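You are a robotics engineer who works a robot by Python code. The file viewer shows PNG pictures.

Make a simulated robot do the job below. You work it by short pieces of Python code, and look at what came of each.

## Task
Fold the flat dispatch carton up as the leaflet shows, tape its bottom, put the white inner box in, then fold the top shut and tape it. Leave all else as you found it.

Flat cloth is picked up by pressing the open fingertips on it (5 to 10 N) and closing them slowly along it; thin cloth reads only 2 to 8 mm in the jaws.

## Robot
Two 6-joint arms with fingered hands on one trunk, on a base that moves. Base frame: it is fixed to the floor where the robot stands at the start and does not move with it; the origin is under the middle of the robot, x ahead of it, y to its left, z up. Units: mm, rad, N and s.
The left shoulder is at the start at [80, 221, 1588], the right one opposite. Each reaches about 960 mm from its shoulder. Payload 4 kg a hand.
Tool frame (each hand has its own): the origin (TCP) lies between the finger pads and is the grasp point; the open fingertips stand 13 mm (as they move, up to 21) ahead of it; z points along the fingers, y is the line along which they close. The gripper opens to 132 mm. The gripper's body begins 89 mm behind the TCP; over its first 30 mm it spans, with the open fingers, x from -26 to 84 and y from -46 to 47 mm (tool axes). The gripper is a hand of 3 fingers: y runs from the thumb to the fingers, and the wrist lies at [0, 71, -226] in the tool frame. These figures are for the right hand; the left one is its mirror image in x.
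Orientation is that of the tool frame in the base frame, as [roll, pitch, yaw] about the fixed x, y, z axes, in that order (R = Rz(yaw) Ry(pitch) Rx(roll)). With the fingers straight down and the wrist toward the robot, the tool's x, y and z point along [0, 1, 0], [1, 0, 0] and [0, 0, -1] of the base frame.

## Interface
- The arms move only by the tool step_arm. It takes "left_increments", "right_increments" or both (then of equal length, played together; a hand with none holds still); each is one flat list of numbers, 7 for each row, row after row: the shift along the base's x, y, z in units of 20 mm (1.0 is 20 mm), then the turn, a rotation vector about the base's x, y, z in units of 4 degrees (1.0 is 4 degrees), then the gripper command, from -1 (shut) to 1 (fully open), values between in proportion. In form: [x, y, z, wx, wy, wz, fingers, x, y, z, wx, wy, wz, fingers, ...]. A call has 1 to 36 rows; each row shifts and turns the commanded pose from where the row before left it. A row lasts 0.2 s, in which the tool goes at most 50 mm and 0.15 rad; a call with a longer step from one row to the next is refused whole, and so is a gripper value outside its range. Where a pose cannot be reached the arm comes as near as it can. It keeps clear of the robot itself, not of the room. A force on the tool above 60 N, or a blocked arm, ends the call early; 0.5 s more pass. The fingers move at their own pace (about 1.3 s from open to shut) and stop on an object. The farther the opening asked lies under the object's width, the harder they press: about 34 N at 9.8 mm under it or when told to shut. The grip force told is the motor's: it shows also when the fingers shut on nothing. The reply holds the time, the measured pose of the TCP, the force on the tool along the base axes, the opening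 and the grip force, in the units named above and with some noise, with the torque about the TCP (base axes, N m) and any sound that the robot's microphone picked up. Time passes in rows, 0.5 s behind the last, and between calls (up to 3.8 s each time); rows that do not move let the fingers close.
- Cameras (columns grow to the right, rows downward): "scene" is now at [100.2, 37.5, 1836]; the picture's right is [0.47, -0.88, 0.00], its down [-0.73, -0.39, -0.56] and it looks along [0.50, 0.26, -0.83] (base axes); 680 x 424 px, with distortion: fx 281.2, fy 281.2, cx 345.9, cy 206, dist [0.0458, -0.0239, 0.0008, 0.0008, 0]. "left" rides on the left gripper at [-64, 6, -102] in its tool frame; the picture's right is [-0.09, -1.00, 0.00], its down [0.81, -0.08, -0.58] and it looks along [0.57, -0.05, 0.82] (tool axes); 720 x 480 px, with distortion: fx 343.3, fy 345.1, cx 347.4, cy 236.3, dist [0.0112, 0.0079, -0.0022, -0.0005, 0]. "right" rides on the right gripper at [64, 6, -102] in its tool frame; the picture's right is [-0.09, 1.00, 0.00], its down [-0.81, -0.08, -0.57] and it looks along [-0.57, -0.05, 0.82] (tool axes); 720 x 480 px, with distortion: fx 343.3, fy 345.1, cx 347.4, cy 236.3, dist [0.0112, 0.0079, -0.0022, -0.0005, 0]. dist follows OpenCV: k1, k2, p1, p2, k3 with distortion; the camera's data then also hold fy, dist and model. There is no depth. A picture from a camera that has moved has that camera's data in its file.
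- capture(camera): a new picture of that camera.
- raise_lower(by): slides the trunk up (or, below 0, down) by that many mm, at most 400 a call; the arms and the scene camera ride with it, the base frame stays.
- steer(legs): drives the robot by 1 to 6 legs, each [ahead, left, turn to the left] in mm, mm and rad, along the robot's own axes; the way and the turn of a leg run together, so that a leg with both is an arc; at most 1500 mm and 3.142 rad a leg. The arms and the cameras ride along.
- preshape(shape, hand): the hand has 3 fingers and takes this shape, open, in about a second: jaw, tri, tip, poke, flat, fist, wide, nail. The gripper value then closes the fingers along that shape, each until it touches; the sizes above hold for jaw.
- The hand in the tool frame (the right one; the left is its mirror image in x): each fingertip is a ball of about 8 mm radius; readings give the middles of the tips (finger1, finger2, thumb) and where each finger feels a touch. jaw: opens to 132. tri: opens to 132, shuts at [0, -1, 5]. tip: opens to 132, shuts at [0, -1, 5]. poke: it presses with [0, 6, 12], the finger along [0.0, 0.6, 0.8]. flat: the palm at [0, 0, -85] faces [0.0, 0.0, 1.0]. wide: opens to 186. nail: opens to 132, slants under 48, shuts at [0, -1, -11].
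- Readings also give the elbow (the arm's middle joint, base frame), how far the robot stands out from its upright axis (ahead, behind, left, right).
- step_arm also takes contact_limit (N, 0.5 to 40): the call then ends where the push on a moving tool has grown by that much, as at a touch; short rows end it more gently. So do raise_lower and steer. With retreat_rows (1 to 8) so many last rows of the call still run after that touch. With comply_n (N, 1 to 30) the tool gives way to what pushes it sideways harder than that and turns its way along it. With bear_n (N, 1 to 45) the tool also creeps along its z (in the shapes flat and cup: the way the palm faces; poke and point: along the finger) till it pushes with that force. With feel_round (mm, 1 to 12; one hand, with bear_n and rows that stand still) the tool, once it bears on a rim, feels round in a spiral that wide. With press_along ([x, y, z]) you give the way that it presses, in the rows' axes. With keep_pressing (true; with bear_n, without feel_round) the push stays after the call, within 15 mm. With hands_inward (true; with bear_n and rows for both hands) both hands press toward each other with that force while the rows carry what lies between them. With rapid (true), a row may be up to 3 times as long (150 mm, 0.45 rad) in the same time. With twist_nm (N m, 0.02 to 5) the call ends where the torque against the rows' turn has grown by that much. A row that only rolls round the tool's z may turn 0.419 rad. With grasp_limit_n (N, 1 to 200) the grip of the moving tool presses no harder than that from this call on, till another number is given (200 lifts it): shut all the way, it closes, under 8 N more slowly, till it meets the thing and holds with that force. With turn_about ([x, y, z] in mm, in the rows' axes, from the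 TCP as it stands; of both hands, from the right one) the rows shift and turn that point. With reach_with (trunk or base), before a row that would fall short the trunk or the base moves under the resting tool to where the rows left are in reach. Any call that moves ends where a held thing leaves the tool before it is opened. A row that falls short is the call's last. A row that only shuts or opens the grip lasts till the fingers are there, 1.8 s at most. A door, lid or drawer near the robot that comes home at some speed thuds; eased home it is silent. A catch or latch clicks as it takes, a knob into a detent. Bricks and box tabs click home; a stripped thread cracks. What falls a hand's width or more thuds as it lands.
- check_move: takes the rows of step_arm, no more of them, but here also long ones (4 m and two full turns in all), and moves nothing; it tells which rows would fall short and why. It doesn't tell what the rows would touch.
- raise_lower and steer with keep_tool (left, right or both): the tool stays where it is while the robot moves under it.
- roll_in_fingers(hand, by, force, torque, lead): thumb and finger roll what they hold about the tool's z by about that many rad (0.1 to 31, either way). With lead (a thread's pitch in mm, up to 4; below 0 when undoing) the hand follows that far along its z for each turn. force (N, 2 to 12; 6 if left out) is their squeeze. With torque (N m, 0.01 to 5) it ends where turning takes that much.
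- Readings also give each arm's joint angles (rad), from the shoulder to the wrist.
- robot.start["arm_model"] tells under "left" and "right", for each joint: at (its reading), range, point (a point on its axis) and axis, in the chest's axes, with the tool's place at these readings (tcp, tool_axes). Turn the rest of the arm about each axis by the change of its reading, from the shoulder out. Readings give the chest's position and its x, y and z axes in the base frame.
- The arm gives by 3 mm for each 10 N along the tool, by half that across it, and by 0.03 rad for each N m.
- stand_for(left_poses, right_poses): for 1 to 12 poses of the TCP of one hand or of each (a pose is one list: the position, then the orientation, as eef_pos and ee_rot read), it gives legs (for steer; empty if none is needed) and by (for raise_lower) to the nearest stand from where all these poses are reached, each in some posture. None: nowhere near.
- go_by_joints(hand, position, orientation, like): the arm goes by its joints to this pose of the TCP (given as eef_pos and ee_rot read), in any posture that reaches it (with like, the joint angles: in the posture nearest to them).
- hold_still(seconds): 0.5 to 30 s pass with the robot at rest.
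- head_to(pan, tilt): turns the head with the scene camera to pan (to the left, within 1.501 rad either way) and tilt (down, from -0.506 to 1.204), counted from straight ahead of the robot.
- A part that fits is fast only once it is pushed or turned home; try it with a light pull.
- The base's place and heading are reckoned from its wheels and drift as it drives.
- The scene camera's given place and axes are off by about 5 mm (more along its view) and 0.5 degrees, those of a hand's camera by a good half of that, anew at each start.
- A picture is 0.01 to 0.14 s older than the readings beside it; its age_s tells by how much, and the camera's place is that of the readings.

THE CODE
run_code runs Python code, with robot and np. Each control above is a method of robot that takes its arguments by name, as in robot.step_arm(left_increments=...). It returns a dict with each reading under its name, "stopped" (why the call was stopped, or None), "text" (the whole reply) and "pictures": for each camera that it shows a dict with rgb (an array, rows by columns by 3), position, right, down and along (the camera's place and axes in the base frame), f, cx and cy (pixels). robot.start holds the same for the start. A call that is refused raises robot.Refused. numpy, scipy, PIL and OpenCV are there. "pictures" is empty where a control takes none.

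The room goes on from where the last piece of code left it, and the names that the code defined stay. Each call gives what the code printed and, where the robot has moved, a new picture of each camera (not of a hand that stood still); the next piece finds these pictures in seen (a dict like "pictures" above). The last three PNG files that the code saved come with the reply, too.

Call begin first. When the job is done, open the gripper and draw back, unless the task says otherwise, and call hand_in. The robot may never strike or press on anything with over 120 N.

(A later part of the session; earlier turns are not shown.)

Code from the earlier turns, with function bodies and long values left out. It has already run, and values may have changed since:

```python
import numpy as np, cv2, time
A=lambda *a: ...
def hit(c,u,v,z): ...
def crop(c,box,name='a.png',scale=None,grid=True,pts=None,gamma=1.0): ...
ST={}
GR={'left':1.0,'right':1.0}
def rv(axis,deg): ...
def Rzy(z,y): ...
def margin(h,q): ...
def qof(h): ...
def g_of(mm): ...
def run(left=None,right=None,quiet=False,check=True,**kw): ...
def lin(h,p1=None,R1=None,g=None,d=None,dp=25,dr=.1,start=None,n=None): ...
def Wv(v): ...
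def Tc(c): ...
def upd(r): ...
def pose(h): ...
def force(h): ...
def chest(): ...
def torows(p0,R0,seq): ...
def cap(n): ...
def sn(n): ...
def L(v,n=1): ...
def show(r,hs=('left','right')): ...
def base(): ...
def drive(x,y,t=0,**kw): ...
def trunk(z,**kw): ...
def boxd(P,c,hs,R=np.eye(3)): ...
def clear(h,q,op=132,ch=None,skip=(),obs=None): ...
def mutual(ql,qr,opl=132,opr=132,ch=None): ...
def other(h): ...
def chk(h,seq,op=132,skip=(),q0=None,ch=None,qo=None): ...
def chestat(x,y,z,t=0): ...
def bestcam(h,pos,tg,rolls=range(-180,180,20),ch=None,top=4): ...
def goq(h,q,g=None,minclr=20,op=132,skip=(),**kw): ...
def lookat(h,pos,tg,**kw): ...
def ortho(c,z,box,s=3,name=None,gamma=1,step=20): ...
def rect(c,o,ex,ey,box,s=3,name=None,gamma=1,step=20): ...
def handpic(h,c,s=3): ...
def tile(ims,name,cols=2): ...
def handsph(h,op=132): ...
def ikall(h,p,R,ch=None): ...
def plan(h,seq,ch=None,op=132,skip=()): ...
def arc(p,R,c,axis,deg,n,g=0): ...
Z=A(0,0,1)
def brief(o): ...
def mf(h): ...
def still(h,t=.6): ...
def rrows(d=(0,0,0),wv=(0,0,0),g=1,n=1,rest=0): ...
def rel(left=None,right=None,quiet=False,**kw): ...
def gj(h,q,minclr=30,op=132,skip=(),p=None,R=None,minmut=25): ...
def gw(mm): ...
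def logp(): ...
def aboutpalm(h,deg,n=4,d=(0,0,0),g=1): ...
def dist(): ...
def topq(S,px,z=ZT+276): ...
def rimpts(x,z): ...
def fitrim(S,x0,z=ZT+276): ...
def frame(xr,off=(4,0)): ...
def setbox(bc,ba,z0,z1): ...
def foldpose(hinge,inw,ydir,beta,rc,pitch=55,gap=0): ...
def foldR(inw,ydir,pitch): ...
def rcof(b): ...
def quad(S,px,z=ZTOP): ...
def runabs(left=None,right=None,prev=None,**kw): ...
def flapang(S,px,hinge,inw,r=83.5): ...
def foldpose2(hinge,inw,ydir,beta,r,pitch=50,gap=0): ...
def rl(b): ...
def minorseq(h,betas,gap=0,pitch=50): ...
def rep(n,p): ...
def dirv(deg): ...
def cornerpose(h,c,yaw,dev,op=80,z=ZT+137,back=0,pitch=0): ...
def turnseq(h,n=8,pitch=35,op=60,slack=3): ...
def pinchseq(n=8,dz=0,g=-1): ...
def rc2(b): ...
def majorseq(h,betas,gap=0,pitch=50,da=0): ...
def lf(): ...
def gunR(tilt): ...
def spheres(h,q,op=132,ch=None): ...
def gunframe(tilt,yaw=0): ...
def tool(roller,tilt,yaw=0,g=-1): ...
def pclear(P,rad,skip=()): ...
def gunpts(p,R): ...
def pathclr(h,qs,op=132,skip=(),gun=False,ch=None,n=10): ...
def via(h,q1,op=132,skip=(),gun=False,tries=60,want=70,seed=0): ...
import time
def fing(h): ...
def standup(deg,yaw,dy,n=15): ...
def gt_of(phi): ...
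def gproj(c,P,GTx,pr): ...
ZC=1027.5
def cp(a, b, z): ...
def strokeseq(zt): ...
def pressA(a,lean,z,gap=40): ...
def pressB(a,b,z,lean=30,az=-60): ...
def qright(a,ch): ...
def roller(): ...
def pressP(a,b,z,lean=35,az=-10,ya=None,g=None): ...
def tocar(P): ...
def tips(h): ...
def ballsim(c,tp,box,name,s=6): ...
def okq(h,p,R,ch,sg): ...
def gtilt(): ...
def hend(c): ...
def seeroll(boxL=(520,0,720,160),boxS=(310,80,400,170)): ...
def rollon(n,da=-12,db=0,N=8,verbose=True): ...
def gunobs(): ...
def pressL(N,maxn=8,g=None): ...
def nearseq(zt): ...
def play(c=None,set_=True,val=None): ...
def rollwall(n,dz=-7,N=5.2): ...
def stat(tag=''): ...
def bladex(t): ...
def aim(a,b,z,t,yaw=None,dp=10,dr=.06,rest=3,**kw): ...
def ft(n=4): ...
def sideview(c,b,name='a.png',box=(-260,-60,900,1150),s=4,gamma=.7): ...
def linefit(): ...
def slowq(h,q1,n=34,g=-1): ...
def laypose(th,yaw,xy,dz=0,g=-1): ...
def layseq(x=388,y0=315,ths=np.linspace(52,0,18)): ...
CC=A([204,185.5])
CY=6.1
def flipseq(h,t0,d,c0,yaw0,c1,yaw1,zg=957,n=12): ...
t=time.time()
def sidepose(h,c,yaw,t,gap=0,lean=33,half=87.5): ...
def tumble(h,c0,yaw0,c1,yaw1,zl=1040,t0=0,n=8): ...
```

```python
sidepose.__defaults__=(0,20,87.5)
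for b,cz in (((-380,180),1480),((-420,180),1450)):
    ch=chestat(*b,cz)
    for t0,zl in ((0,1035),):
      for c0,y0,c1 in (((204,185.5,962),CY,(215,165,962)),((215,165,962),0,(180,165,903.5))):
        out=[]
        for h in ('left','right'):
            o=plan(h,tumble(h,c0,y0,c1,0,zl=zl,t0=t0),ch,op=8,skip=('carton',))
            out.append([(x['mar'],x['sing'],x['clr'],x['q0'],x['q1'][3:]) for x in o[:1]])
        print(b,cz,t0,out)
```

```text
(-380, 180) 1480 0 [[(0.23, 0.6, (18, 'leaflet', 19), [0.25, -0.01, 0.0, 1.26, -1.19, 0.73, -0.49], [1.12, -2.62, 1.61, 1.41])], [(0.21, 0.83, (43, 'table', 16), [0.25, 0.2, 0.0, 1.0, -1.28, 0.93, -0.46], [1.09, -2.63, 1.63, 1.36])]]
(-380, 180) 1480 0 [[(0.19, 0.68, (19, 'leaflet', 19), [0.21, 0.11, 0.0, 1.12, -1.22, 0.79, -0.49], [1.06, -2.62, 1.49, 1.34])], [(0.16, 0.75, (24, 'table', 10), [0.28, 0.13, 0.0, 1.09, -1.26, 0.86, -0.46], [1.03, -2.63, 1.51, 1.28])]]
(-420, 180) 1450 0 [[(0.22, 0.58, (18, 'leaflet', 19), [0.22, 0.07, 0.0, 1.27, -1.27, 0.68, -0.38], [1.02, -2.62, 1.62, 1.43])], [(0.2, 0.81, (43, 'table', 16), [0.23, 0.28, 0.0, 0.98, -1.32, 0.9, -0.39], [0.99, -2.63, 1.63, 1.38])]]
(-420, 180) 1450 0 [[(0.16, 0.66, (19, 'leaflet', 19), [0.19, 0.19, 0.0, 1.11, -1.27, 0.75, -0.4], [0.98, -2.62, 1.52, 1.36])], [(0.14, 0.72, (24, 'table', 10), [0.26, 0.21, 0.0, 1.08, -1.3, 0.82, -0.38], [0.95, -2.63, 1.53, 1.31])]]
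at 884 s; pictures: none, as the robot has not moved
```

```python
trunk(1560)
for k in np.linspace(0,1,4):
    ch=chestat(-242-k*138,427-k*267,1560); print(clear('left',qof('left'),132,ch),clear('right',qof('right'),132,ch))
drive(-380,160)
pre={}
for h in ('left','right'):
    p_,R_,_=sidepose(h,(150,175,1190),CY,15,gap=30)
    q=okq(h,p_,R_,None,1); pre[h]=q
    print(h,np.round(q,2),via(h,q,op=132,tries=80,want=70))
```

```text
chest [-236.688  427.039 1558.6  ] None
(135, 'wall', 8) (149, 'carton', 27)
(181, 'wall', 8) (169, 'carton', 27)
(207, 'leaflet', 4) (207, 'carton', 27)
(205, 'leaflet', 4) (271, 'carton', 27)
base (array([-375.176,  165.335]), 0.0010000000000000009) None
left [ 0.32 -0.22  0.    2.02 -2.09  0.87  0.65] ((144, 'leaflet'), None)
right [ 0.29 -0.04  0.    1.84 -1.99  1.04  0.56] ((150, 'carton'), None)
at 889 s; pictures: scene, right, left
```

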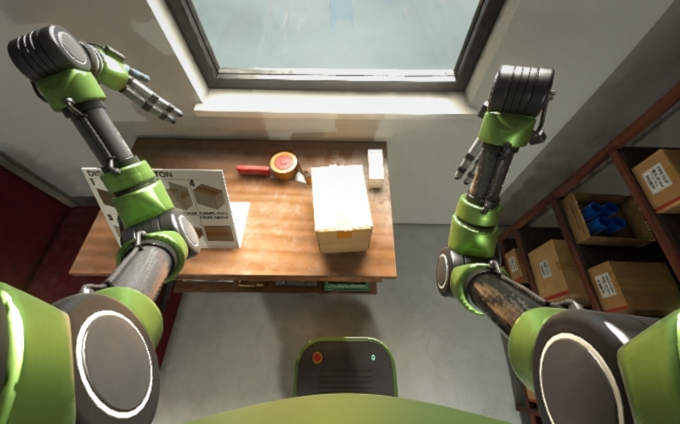

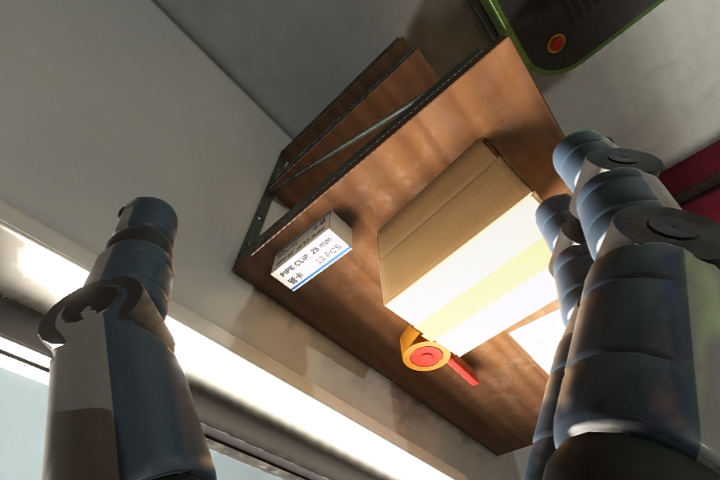

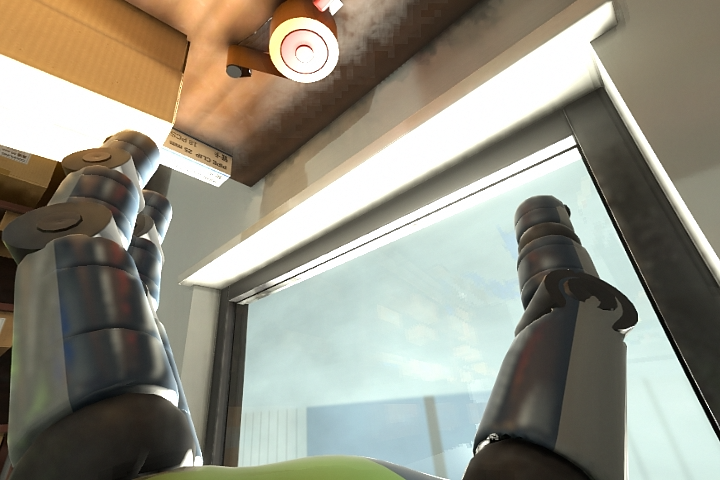

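```python
cr=cap('right'); cl=cap('left'); cS=cap('scene')
print('R far top',hit(cr,383.5,305,1027),'R near top',hit(cr,532,192,1027),'L far top',hit(cl,172,121,1027),'far-left via right',hit(cr,461,357,1027))
print('scene near corners',hit(cS,314.5,231.5,1025),hit(cS,372.5,228,1025))
print(tocar(A([hit(cr,383.5,305,1027),hit(cr,532,192,1027),hit(cl,172,121,1027)])))
goq('left',pre['left'],g=g_of(8)); goq('right',pre['right'],g=g_of(8))
```

```text
R far top [ 336.308  110.327 1027.   ] R near top [  97.84   86.21 1027.  ] L far top [ 324.136  301.729 1027.   ] far-left via right [ 320.906  290.278 1027.   ]
scene near corners [  81.824  264.516 1025.   ] [  93.999   88.956 1025.   ]
[[ 123.6  -88.8 1027. ]
 [-116.1  -87.4 1027. ]
 [ 131.8  102.8 1027. ]]
{'err': np.float64(0.1), 'mar': 0.4, 'clr': (140, 'leaflet', 16), 'mut': (323, 4, 27), 'q': [0.32, -0.22, 0.0, 2.02, -2.09, 0.87, 0.65]}
t 897.3 stopped None
  left [142.5, 307.0, 1186.6] z [0.44, -0.9, -0.09] y [-0.86, -0.44, 0.24] F [0.4, -0.5, 0.2] T [0.0, 0.0, 0.01] open 7.4 ff 0.1 q [0.31, -0.24, 0.0, 2.04, -2.1, 0.86, 0.66]
{'err': np.float64(0.1), 'mar': 0.16, 'clr': (152, 'carton', 8), 'mut': (214, 0, 4), 'q': [0.29, -0.04, 0.0, 1.84, -1.99, 1.04, 0.56]}
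t 907.3 stopped None
  right [171.9, 40.6, 1188.4] z [0.23, 0.97, -0.09] y [-0.94, 0.24, 0.24] F [0.2, -0.2, -0.9] T [-0.04, 0.0, 0.01] open 8.2 ff 0.1 q [0.3, -0.05, 0.0, 1.86, -1.98, 1.04, 0.55]
at 907 s; pictures: scene, right, left
```

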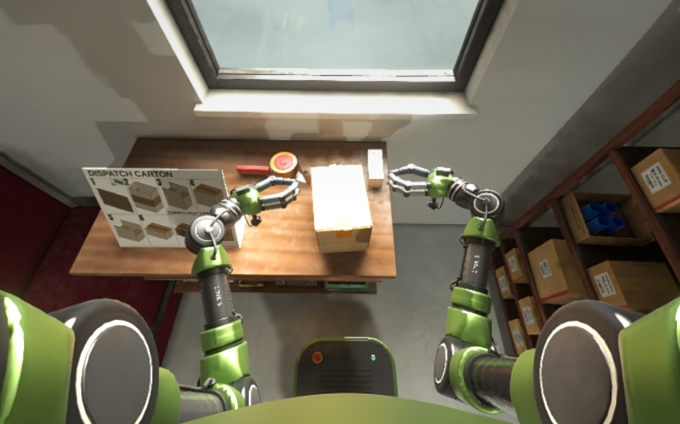

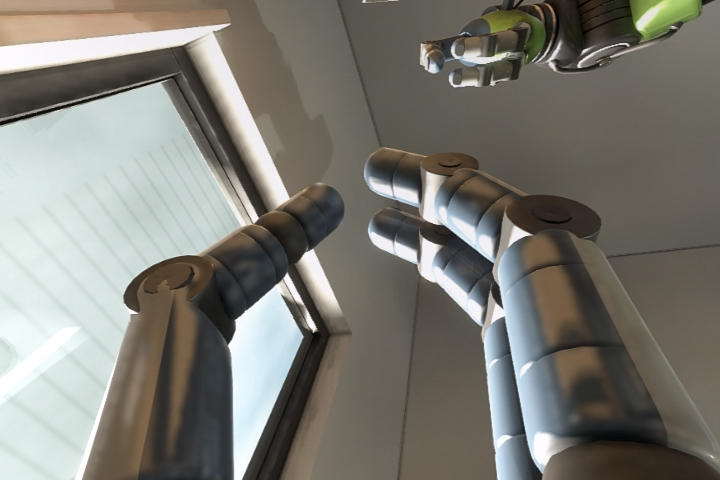

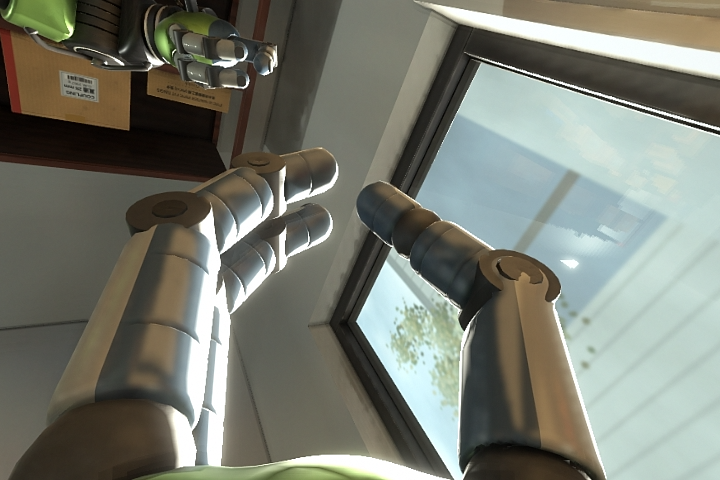

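```python
cS=cap('scene'); print(hit(cS,236,247,840),hit(cS,250,202,840))
CC=A([205,186.])
trunk(1480)
S={}
for h in ('left','right'):
    w1=sidepose(h,(*CC,1080),CY,3,gap=20); w2=sidepose(h,(*CC,962),CY,3,gap=14)
    s=lin(h,*w1); s+=lin(h,*w2,start=w1[:2]); S[h]=s; print(h,chk(h,s,op=8,skip=('carton',)))
```

```text
[103.102 565.743 840.   ] [291.749 548.068 840.   ]
chest [-371.646  167.647 1478.5  ] None
left {'err': np.float64(0.0), 'mar': 0.63, 'clr': (42, 'table', 16), 'mut': (235, 0, 4), 'q': [0.26, -0.02, 0.0, 1.3, -1.29, 0.71, -0.37]}
right {'err': np.float64(0.0), 'mar': 0.81, 'clr': (51, 'table', 16), 'mut': (223, 0, 4), 'q': [0.19, 0.15, 0.0, 1.09, -1.34, 0.85, -0.37]}
at 909 s; pictures: scene, right, left
```

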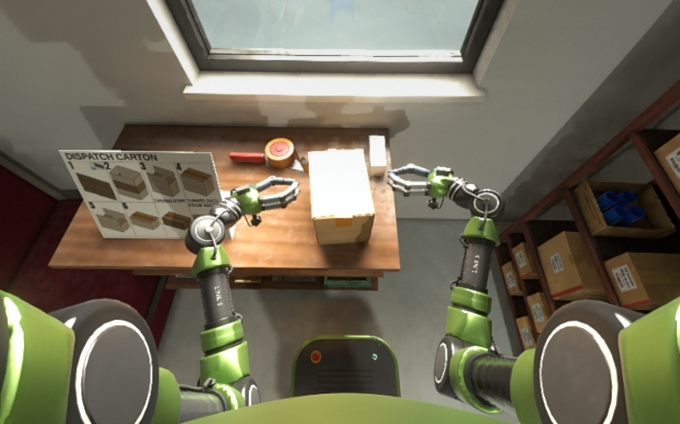

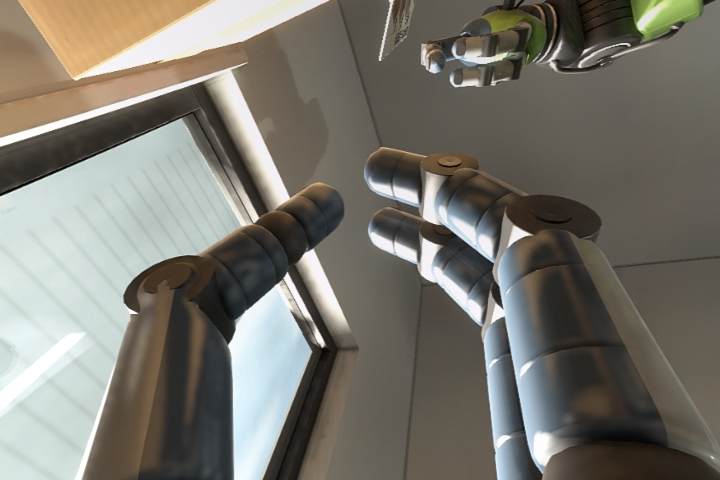

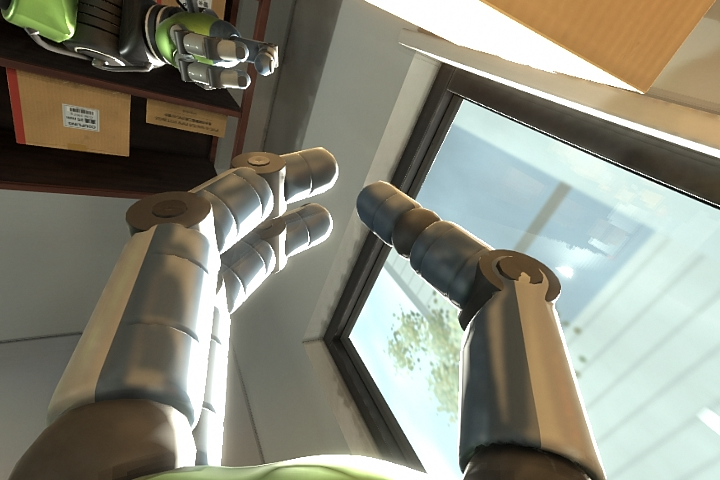

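```python
n=max(len(S['left']),len(S['right']))
for h in S: S[h]+= [S[h][-1]]*(n+3-len(S[h]))
run(left=S['left'],right=S['right'],quiet=True)
FZ={h:mf(h) for h in S}; print(FZ,tocar(tips('left')),tocar(tips('right')))
def sq():
    l=dirv(CY+90); return round(float((mf('left')-FZ['left'])@l),1),round(float(-(mf('right')-FZ['right'])@l),1)
for d in (8,4,2,2,2,2,1.5,1.5,1.5):
    l=dirv(CY+90)
    rel(left=rrows(-l*d,g=g_of(8),n=2,rest=3),right=rrows(l*d,g=g_of(8),n=2,rest=3),quiet=True)
    print(d,sq(),tocar(tips('left'))[:2,1],tocar(tips('right'))[:2,1])
    if min(sq())>5.5: break
fing('left'); fing('right')
```

```text
{'left': array([ 0.5  , -0.176, -0.72 ]), 'right': array([-0.056, -0.15 , -0.48 ])} [[  0.7 107.8 949.3]
 [  2.3 106.4 974.3]
 [ 24.6 117.8 960.8]] [[  -1.  -110.8  949. ]
 [   0.1 -110.9  972.7]
 [  22.6 -119.4  959.4]]
8 (0.1, -0.1) [100.7  99.4] [-103.6 -103.7]
4 (0.5, -0.2) [97.  95.6] [-98.8 -99. ]
2 (2.9, 2.5) [94.7 95.1] [-96.7 -96.3]
2 (6.3, 6.4) [95.2 95.5] [-96.8 -96.4]
{'finger_force': 0.0, 'fingertips': [[-11.3, 11.2, 5.5], [12.0, 11.2, 5.1], [0.3, -13.7, 3.5]], 'touch': [[-12.2, 10.2, 14.2], [11.0, 9.4, 13.9], None]}
{'finger_force': 0.1, 'fingertips': [[12.4, 11.7, 4.6], [-11.6, 10.7, 5.4], [0.1, -13.5, 4.5]], 'touch': [[12.3, 9.7, 14.1], [-10.5, 9.6, 14.0], None]}
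at 916 s; pictures: scene, right, left
```

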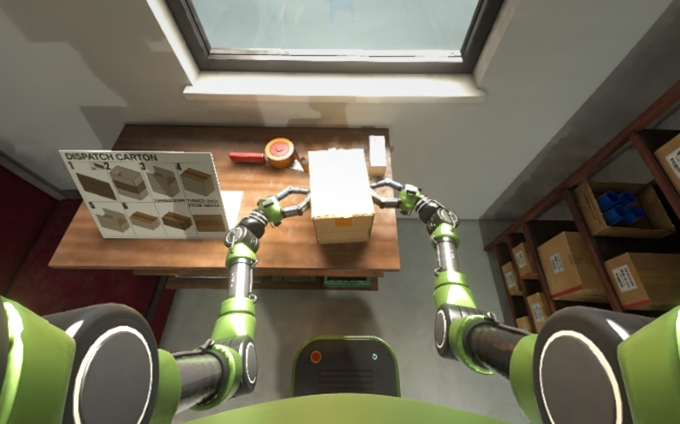

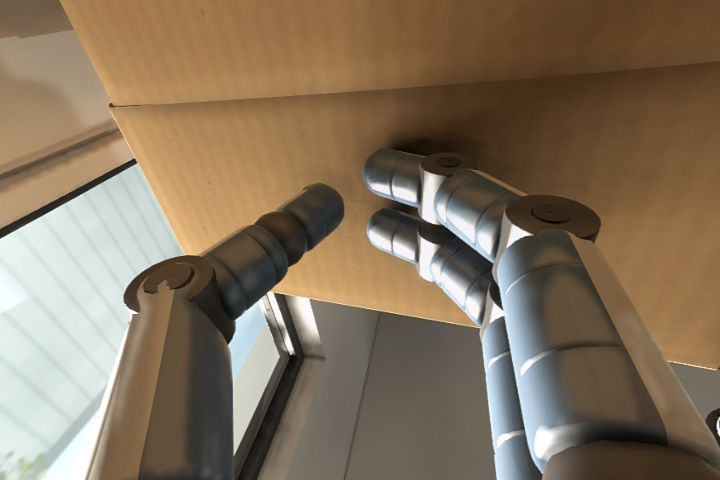

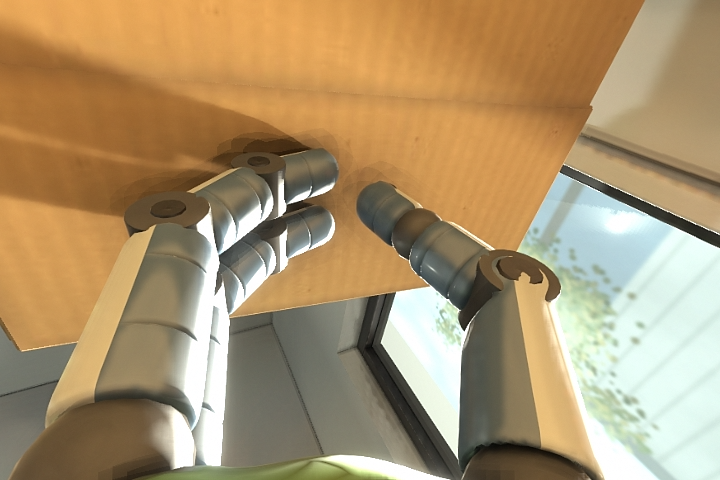

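```python
l=dirv(CY+90)
rel(left=rrows(-l*1,g=g_of(8),n=1,rest=3),right=rrows(l*1,g=g_of(8),n=1,rest=3),quiet=True); print(sq())
def mid(): return (tips('left')[:2].mean(0)+tips('right')[:2].mean(0))/2
def carry(d=(0,0,0),axis=Z,deg=0,n=8,rest=3,**kw):
    c=mid(); out={}
    for h in ('left','right'):
        p=pose(h)[0]; rows=[]; prev=p
        for i in range(1,n+1):
            q=c+rv(axis,deg*i/n)@(p-c)+A(d)*i/n
            rows+=rrows(q-prev,wv=A(axis)*deg/n,g=GR[h]); prev=q
        out[h]=rows+rrows(g=GR[h])*rest
    rel(**out,quiet=True,**kw)
def holdstat(): print('mid',mid().round(1),'squeeze',sq(),'weight',round(float((mf('left')+mf('right')-FZ['left']-FZ['right'])[2]),1),'mar',round(margin('left',qof('left')),2),round(margin('right',qof('right')),2),clear('left',qof('left'),8,None,('carton',))[:2],ST['stopped'],ST.pop('heard',''))
carry((0,0,20),n=4); holdstat()
carry((10,-45,60),Z,-CY,n=10); CY=0.; holdstat()
```

```text
(10.5, 10.1)
mid [205.3 186.1 982.4] squeeze (11.6, 11.4) weight 0.3 mar 1.09 1.19 (64, 'table') None 
mid [ 214.4  140.7 1041.8] squeeze (11.4, 11.2) weight -0.1 mar 1.03 1.06 (115, 'leaflet') None
at 923 s; pictures: scene, right, left
```

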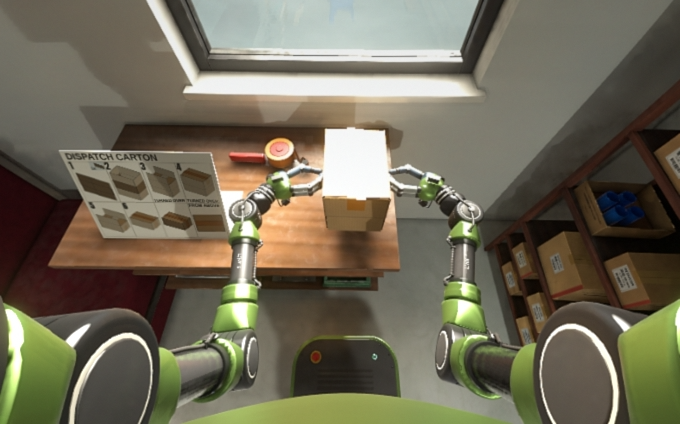

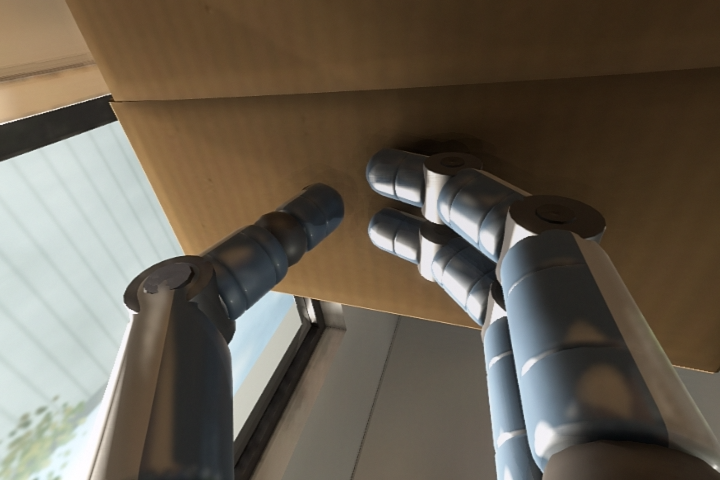

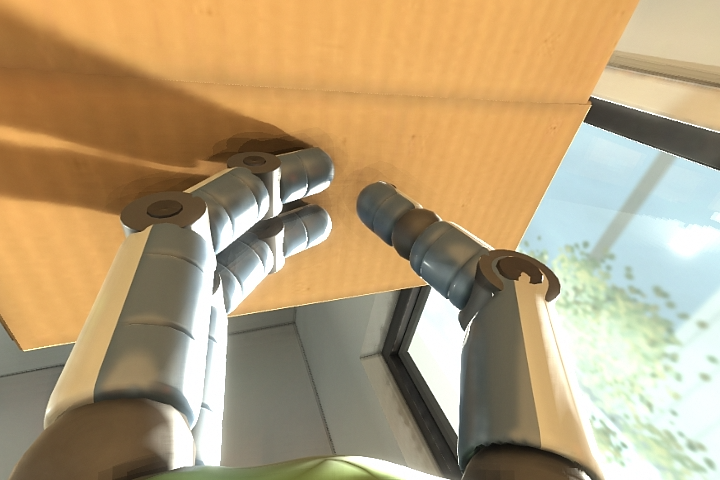

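```python
def trim(N=9):
    f=np.mean(sq())
    if abs(f-N)>2:
        l=dirv(CY+90); d=float(np.clip((N-f)/4,-1,1.2))
        rel(left=rrows(-l*d,g=g_of(8),n=1,rest=3),right=rrows(l*d,g=g_of(8),n=1,rest=3),quiet=True); print('  trim',round(d,1),sq())
for i in range(3):
    carry(axis=A([0,1.,0]),deg=30 if i<2 else 29,n=10); holdstat(); trim()
    if min(sq())<3: break
```

```text
mid [ 215.2  139.9 1041.4] squeeze (11.1, 10.6) weight 0.1 mar 0.52 0.6 (126, 'leaflet') None 
mid [ 214.4  142.  1041.5] squeeze (11.1, 10.6) weight 0.1 mar 0.3 0.33 (109, 'leaflet') None 
mid [ 214.5  140.1 1043. ] squeeze (11.3, 11.2) weight -0.4 mar 0.19 0.13 (88, 'leaflet') None 
  trim -0.6 (11.3, 11.1)
at 933 s; pictures: scene, right, left
```

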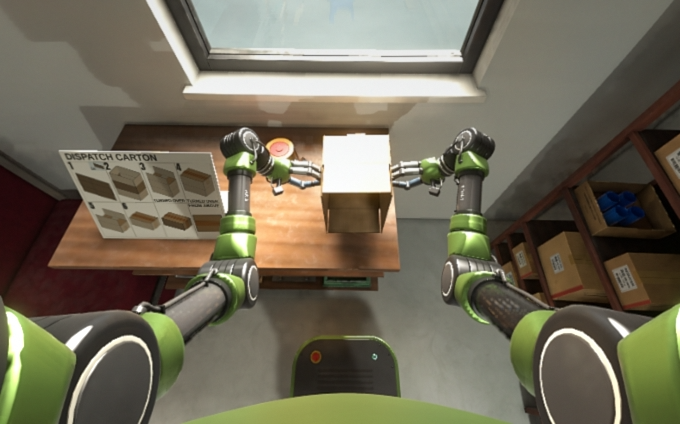

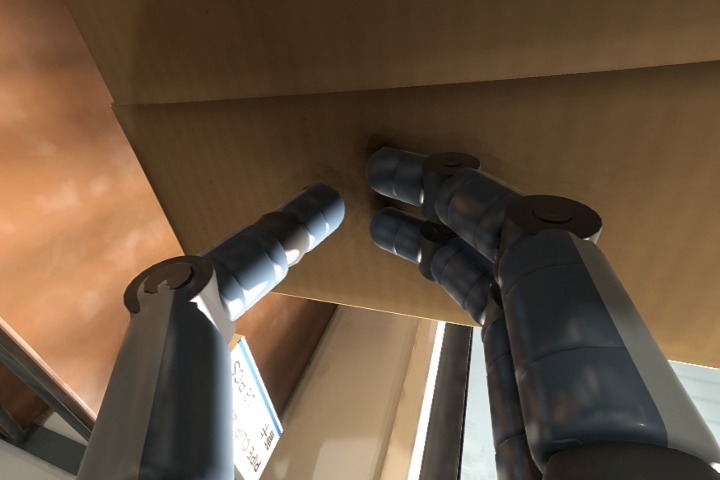

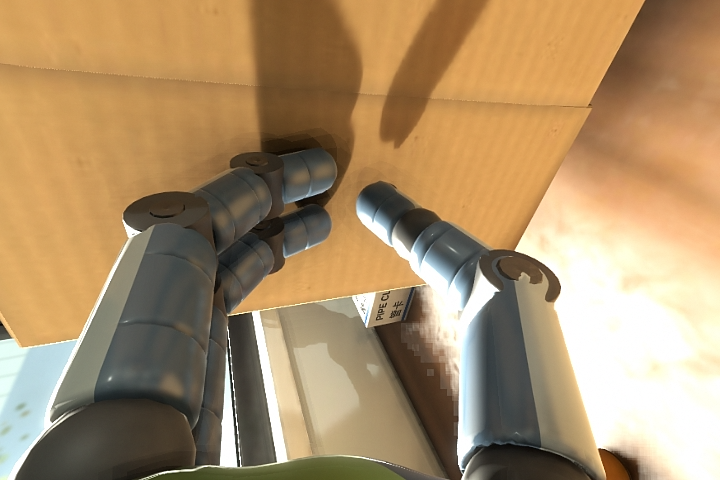

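```python
def wz(): return float((mf('left')+mf('right')-FZ['left']-FZ['right'])[2])
carry((0,0,970-mid()[2]),n=8); holdstat(); w0=wz()
for i in range(8):
    carry((0,0,-1.5),n=1); print(mid()[2].round(1),round(wz()-w0,1))
    if wz()-w0>1.6: break
```

```text
mid [214.7 138.9 972.9] squeeze (11.8, 13.9) weight 6.8 mar 0.25 0.23 (67, 'leaflet') None 
970.3 -0.6
970.3 2.2
at 939 s; pictures: scene, right, left
```

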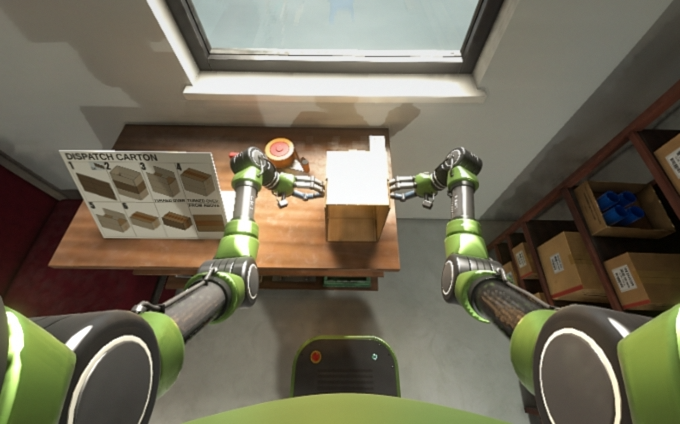

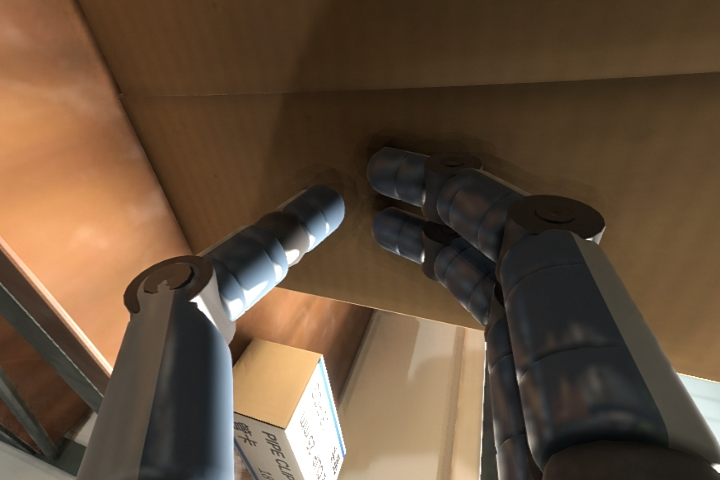

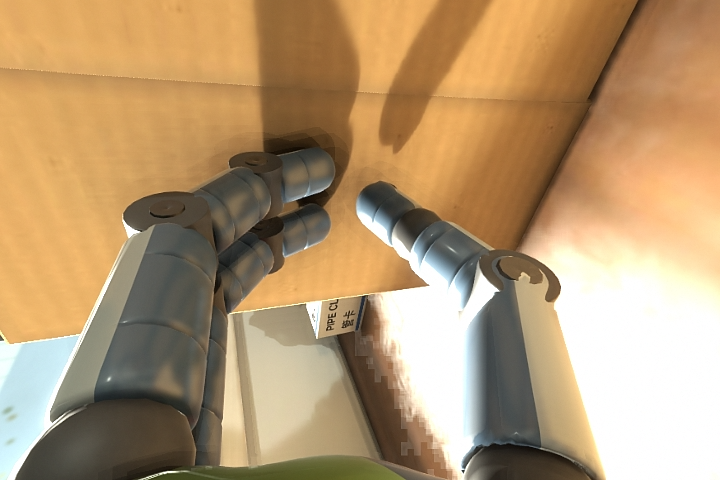

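```python
carry((0,0,2),n=1); holdstat()
l=dirv(90)
rel(left=rrows(l*4,g=g_of(8),n=4)+rrows(l*16,g=g_of(8),n=3,rest=3),right=rrows(-l*4,g=g_of(8),n=4)+rrows(-l*16,g=g_of(8),n=3,rest=3),quiet=True); holdstat()
cS=cap('scene'); crop(cS,(310,130,410,260),'a.png',gamma=1.0)
cr=cap('right'); cl=cap('left')
```

```text
mid [215.5 140.6 970.7] squeeze (10.0, 8.4) weight 5.3 mar 0.25 0.23 (65, 'leaflet') None 
mid [216.5 139.3 971.2] squeeze (0.7, -0.1) weight 1.4 mar 0.24 0.23 (51, 'leaflet') None
at 942 s; pictures: scene, right, left, a.png
```

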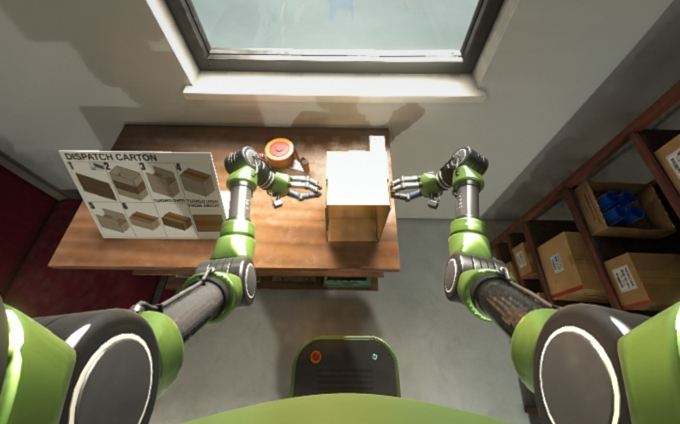

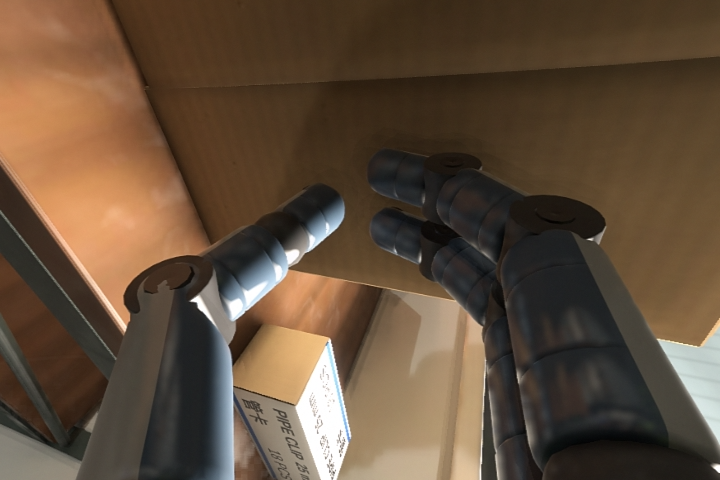

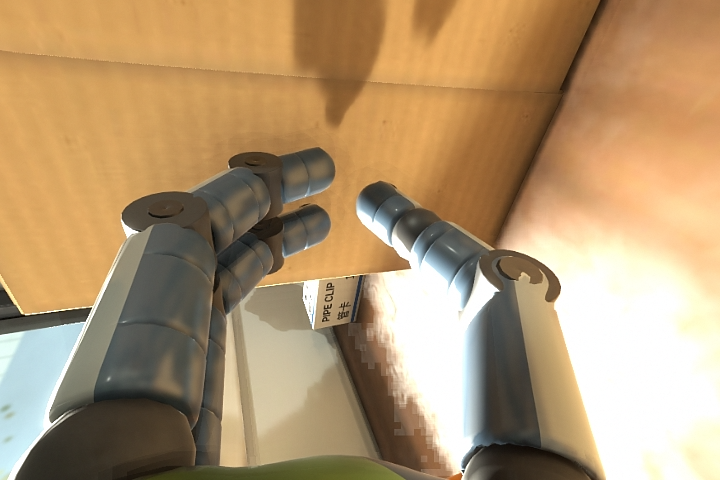

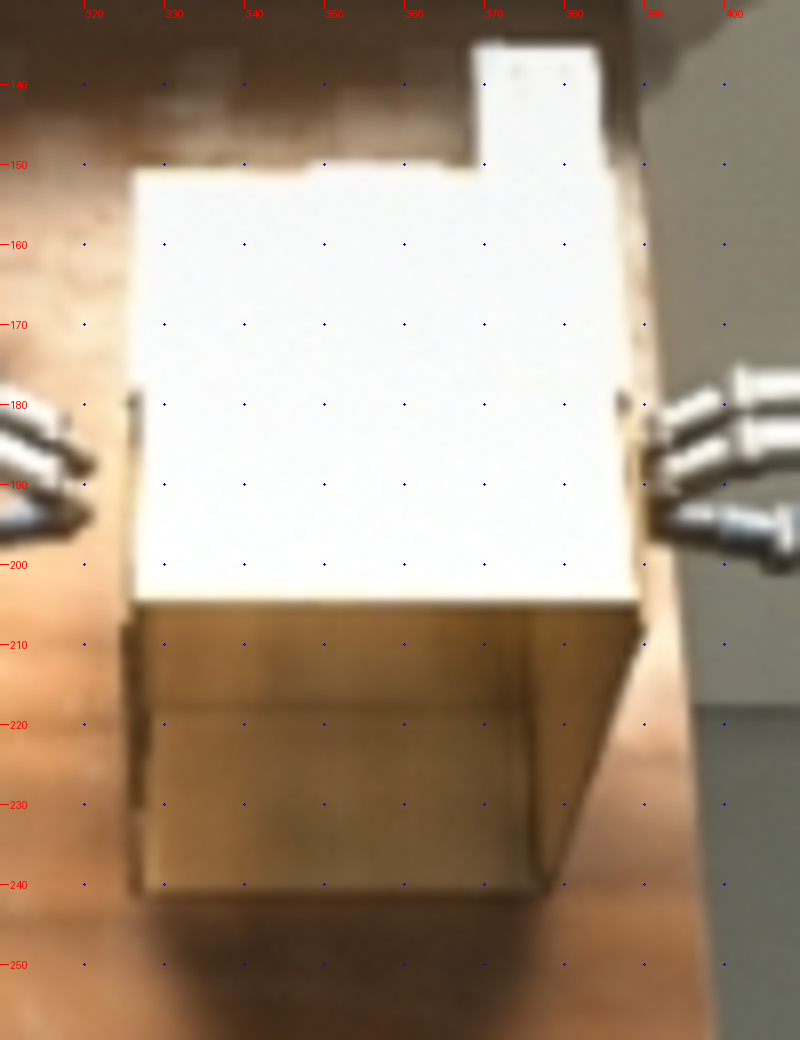

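```python
CC=A([215,139.5])
S={h:[sidepose(h,(*CC,970-8*k),0,92-89*k,gap=20-6*k) for k in np.linspace(0,1,17)] for h in ('left','right')}
for h in S: print(chk(h,S[h],op=8,skip=('carton',))); S[h]+=[S[h][-1]]*3
run(left=S['left'],right=S['right'],quiet=True)
FZ={h:mf(h) for h in S}
for d in (8,4,2,2,1.5,1.5,1.5,1.5):
    l=dirv(CY+90)
    rel(left=rrows(-l*d,g=g_of(8),n=2,rest=3),right=rrows(l*d,g=g_of(8),n=2,rest=3),quiet=True)
    print(d,sq(),tocar(tips('left'))[:2,1],tocar(tips('right'))[:2,1])
    if min(sq())>7: break
fing('left'); fing('right')
```

```text
{'err': np.float64(0.0), 'mar': 0.24, 'clr': (42, 'table', 16), 'mut': (205, 0, 4), 'q': [0.15, 0.07, 0.0, 1.2, -1.28, 0.72, -0.39]}
{'err': np.float64(0.0), 'mar': 0.22, 'clr': (81, 'table', 16), 'mut': (202, 0, 4), 'q': [0.29, 0.1, 0.0, 1.16, -1.35, 0.84, -0.35]}
8 (-0.3, 0.0) [101.8 101.5] [-101.  -100.2]
4 (0.6, -0.1) [96.9 96.6] [-97.8 -97. ]
2 (2.8, 2.7) [95.6 94.9] [-97.3 -97.3]
2 (7.4, 6.9) [95.1 95. ] [-96.2 -97.6]
1.5 (11.3, 10.8) [95.5 95.3] [-96. -96.]
{'finger_force': 0.1, 'fingertips': [[-12.1, 10.3, 5.8], [11.7, 11.8, 5.3], [0.3, -13.7, 3.5]], 'touch': [[-16.2, 9.8, 13.8], [6.7, 9.5, 14.2], None]}
{'finger_force': 0.1, 'fingertips': [[12.5, 12.2, 5.0], [-12.0, 11.0, 5.5], [0.1, -13.5, 4.5]], 'touch': [[7.4, 9.8, 14.1], [-16.1, 10.3, 14.3], None]}
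at 953 s; pictures: scene, right, left
```

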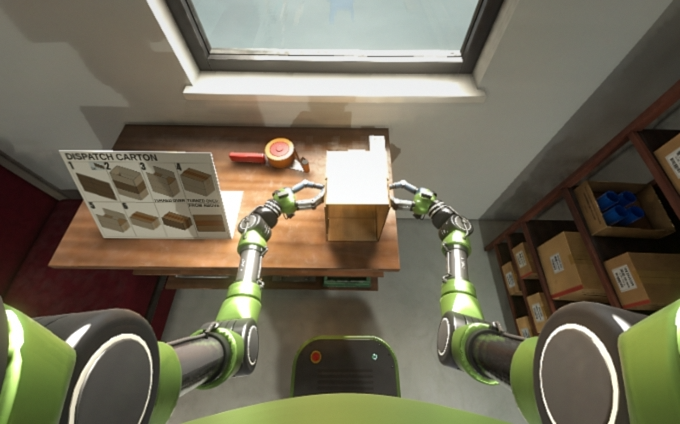

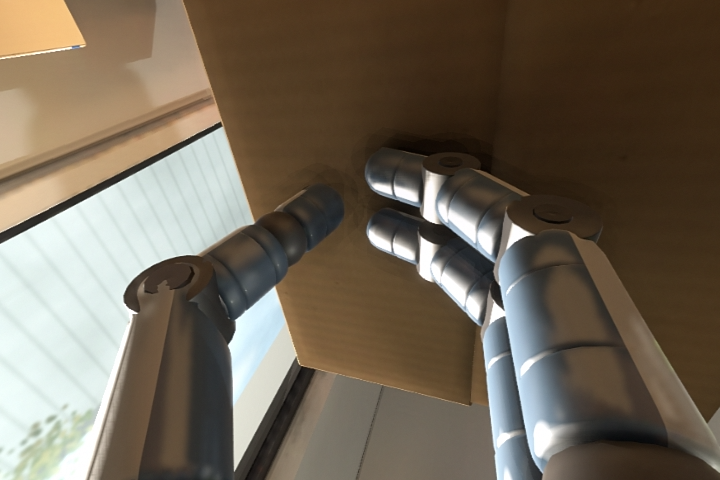

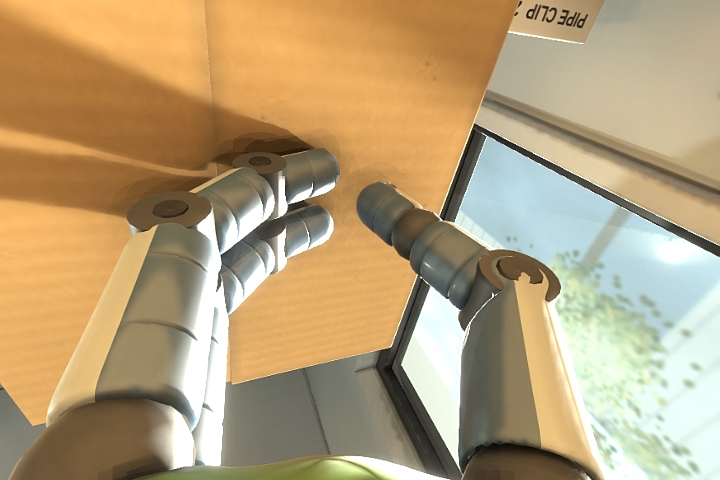

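```python
carry((0,0,25),n=4); holdstat()
carry((-20,5,55),n=6); holdstat()
for i in range(3):
    carry(d=(-6,1.5,0) if i<2 else (-6,1.5,-40),axis=A([0,1.,0]),deg=30 if i<2 else 29.5,n=10); holdstat(); trim(10)
    if min(sq())<3: break
```

```text
mid [212.8 140.4 985.5] squeeze (12.4, 11.9) weight -1.0 mar 1.18 1.2 (67, 'table') None 
mid [ 193.7  145.7 1040.3] squeeze (13.0, 12.6) weight -0.5 mar 0.98 1.0 (122, 'table') None 
mid [ 188.3  146.4 1039.7] squeeze (12.4, 12.3) weight -1.7 mar 0.53 0.6 (140, 'leaflet') None 
  trim -0.6 (10.7, 10.9)
mid [ 181.6  147.9 1040.2] squeeze (10.5, 10.3) weight -1.1 mar 0.3 0.34 (126, 'leaflet') None 
mid [ 175.4  149.4 1001.4] squeeze (11.3, 11.0) weight -1.1 mar 0.22 0.19 (79, 'leaflet') None
at 966 s; pictures: scene, right, left
```

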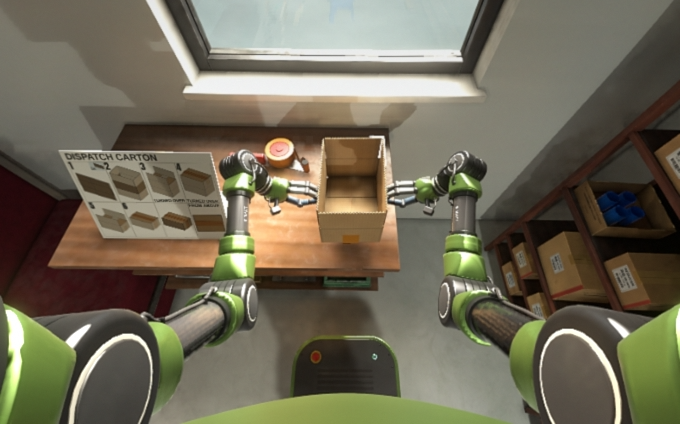

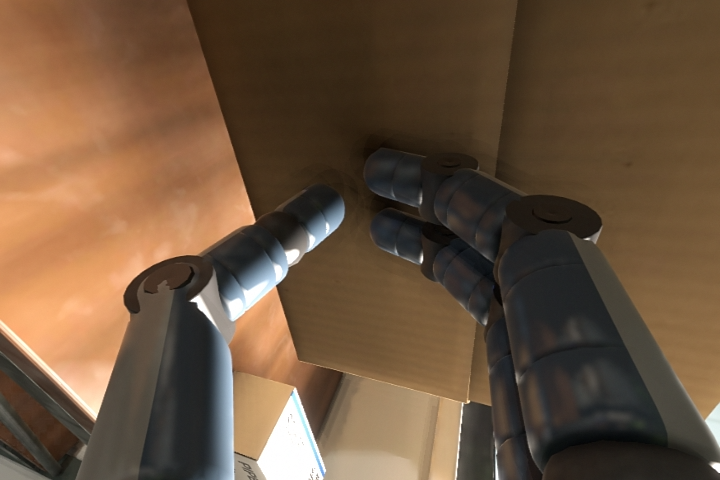

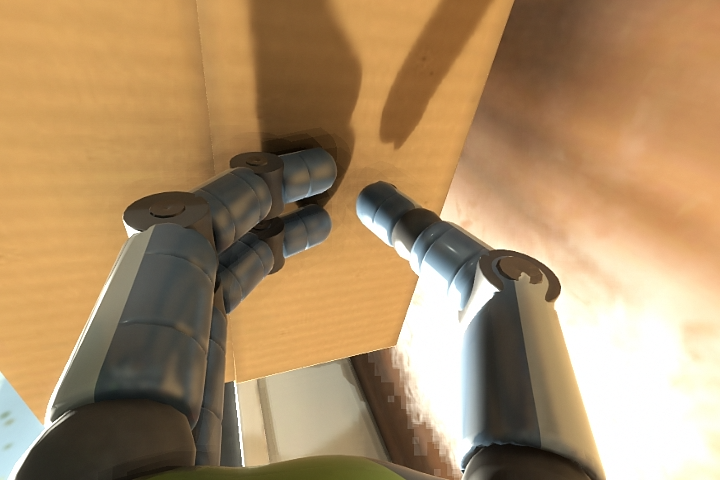

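```python
carry((0,0,918-mid()[2]),n=8); holdstat(); w0=wz()
for i in range(12):
    carry((0,0,-2),n=1); print(mid()[2].round(1),round(wz()-w0,1))
    if wz()-w0>1.8: break
print(clear('left',qof('left'),8,None,('carton',)),clear('right',qof('right'),8,None,('carton',)))
```

```text
mid [176.4 149.5 917.2] squeeze (12.1, 11.8) weight -2.1 mar 0.23 0.23 (40, 'table') None 
916.2 1.3
913.7 0.3
911.6 0.8
909.5 1.3
909.1 5.3
(32, 'table', 10) (32, 'table', 9)
at 973 s; pictures: scene, right, left
```

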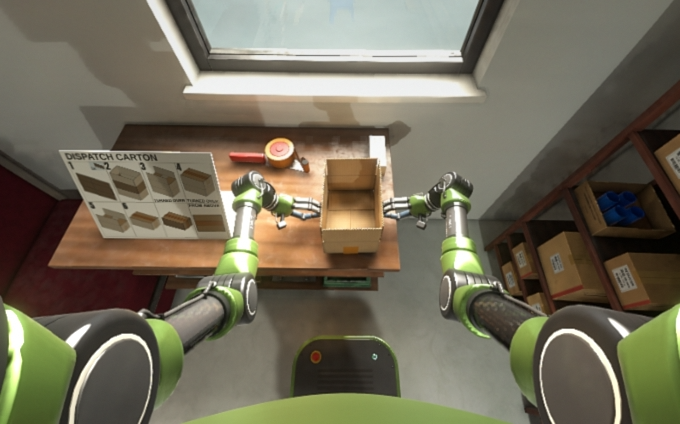

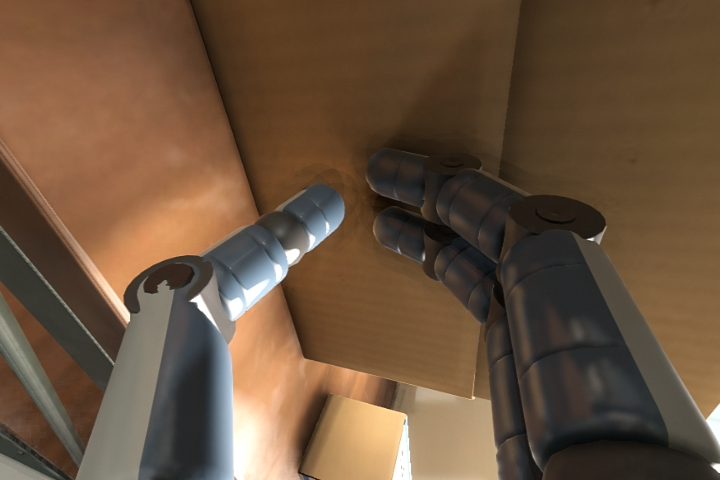

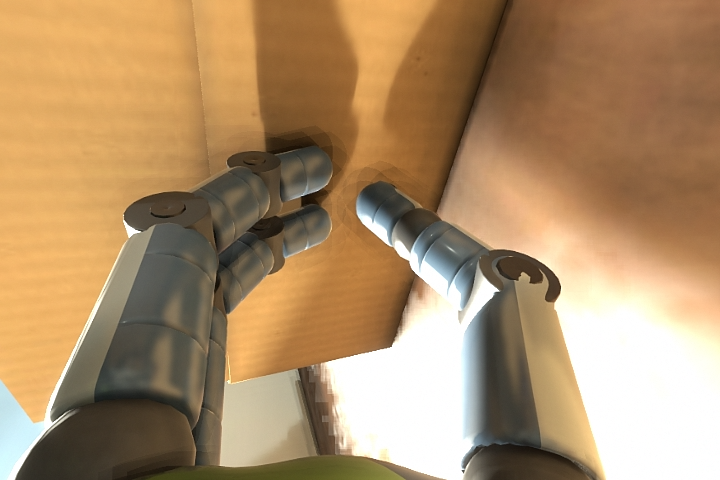

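```python
l=dirv(90)
rel(left=rrows(l*4,g=g_of(8),n=4)+rrows(l*10,g=g_of(8),n=2,rest=2),right=rrows(-l*4,g=g_of(8),n=4)+rrows(-l*14,g=g_of(8),n=2,rest=2),quiet=True); holdstat()
CC=A([176,149.5]); setbox(A([*CC,0]),dirv(0),838,1030)
S={h:[sidepose(h,(CC[0]-20*k,CC[1],912+220*k),0,92-70*k,gap=13+25*k) for k in np.linspace(0,1,15)[1:]] for h in ('left','right')}
for h in S: print(chk(h,S[h],op=8,skip=('carton',))); S[h]+=[S[h][-1]]*2
run(left=S['left'],right=S['right'],quiet=True)
cS=cap('scene'); crop(cS,(305,125,405,265),'a.png')
```

```text
mid [175.9 146.8 909. ] squeeze (0.4, 0.2) weight 0.7 mar 0.23 0.22 (31, 'table') None 
{'err': np.float64(0.0), 'mar': 0.25, 'clr': (48, 'table', 10), 'mut': (203, 4, 0), 'q': [0.27, -0.09, 0.0, 2.0, -2.21, 1.06, 0.84]}
{'err': np.float64(0.0), 'mar': 0.24, 'clr': (49, 'table', 9), 'mut': (198, 4, 0), 'q': [0.37, -0.06, 0.0, 1.98, -2.16, 1.13, 0.79]}
at 979 s; pictures: scene, right, left, a.png
```

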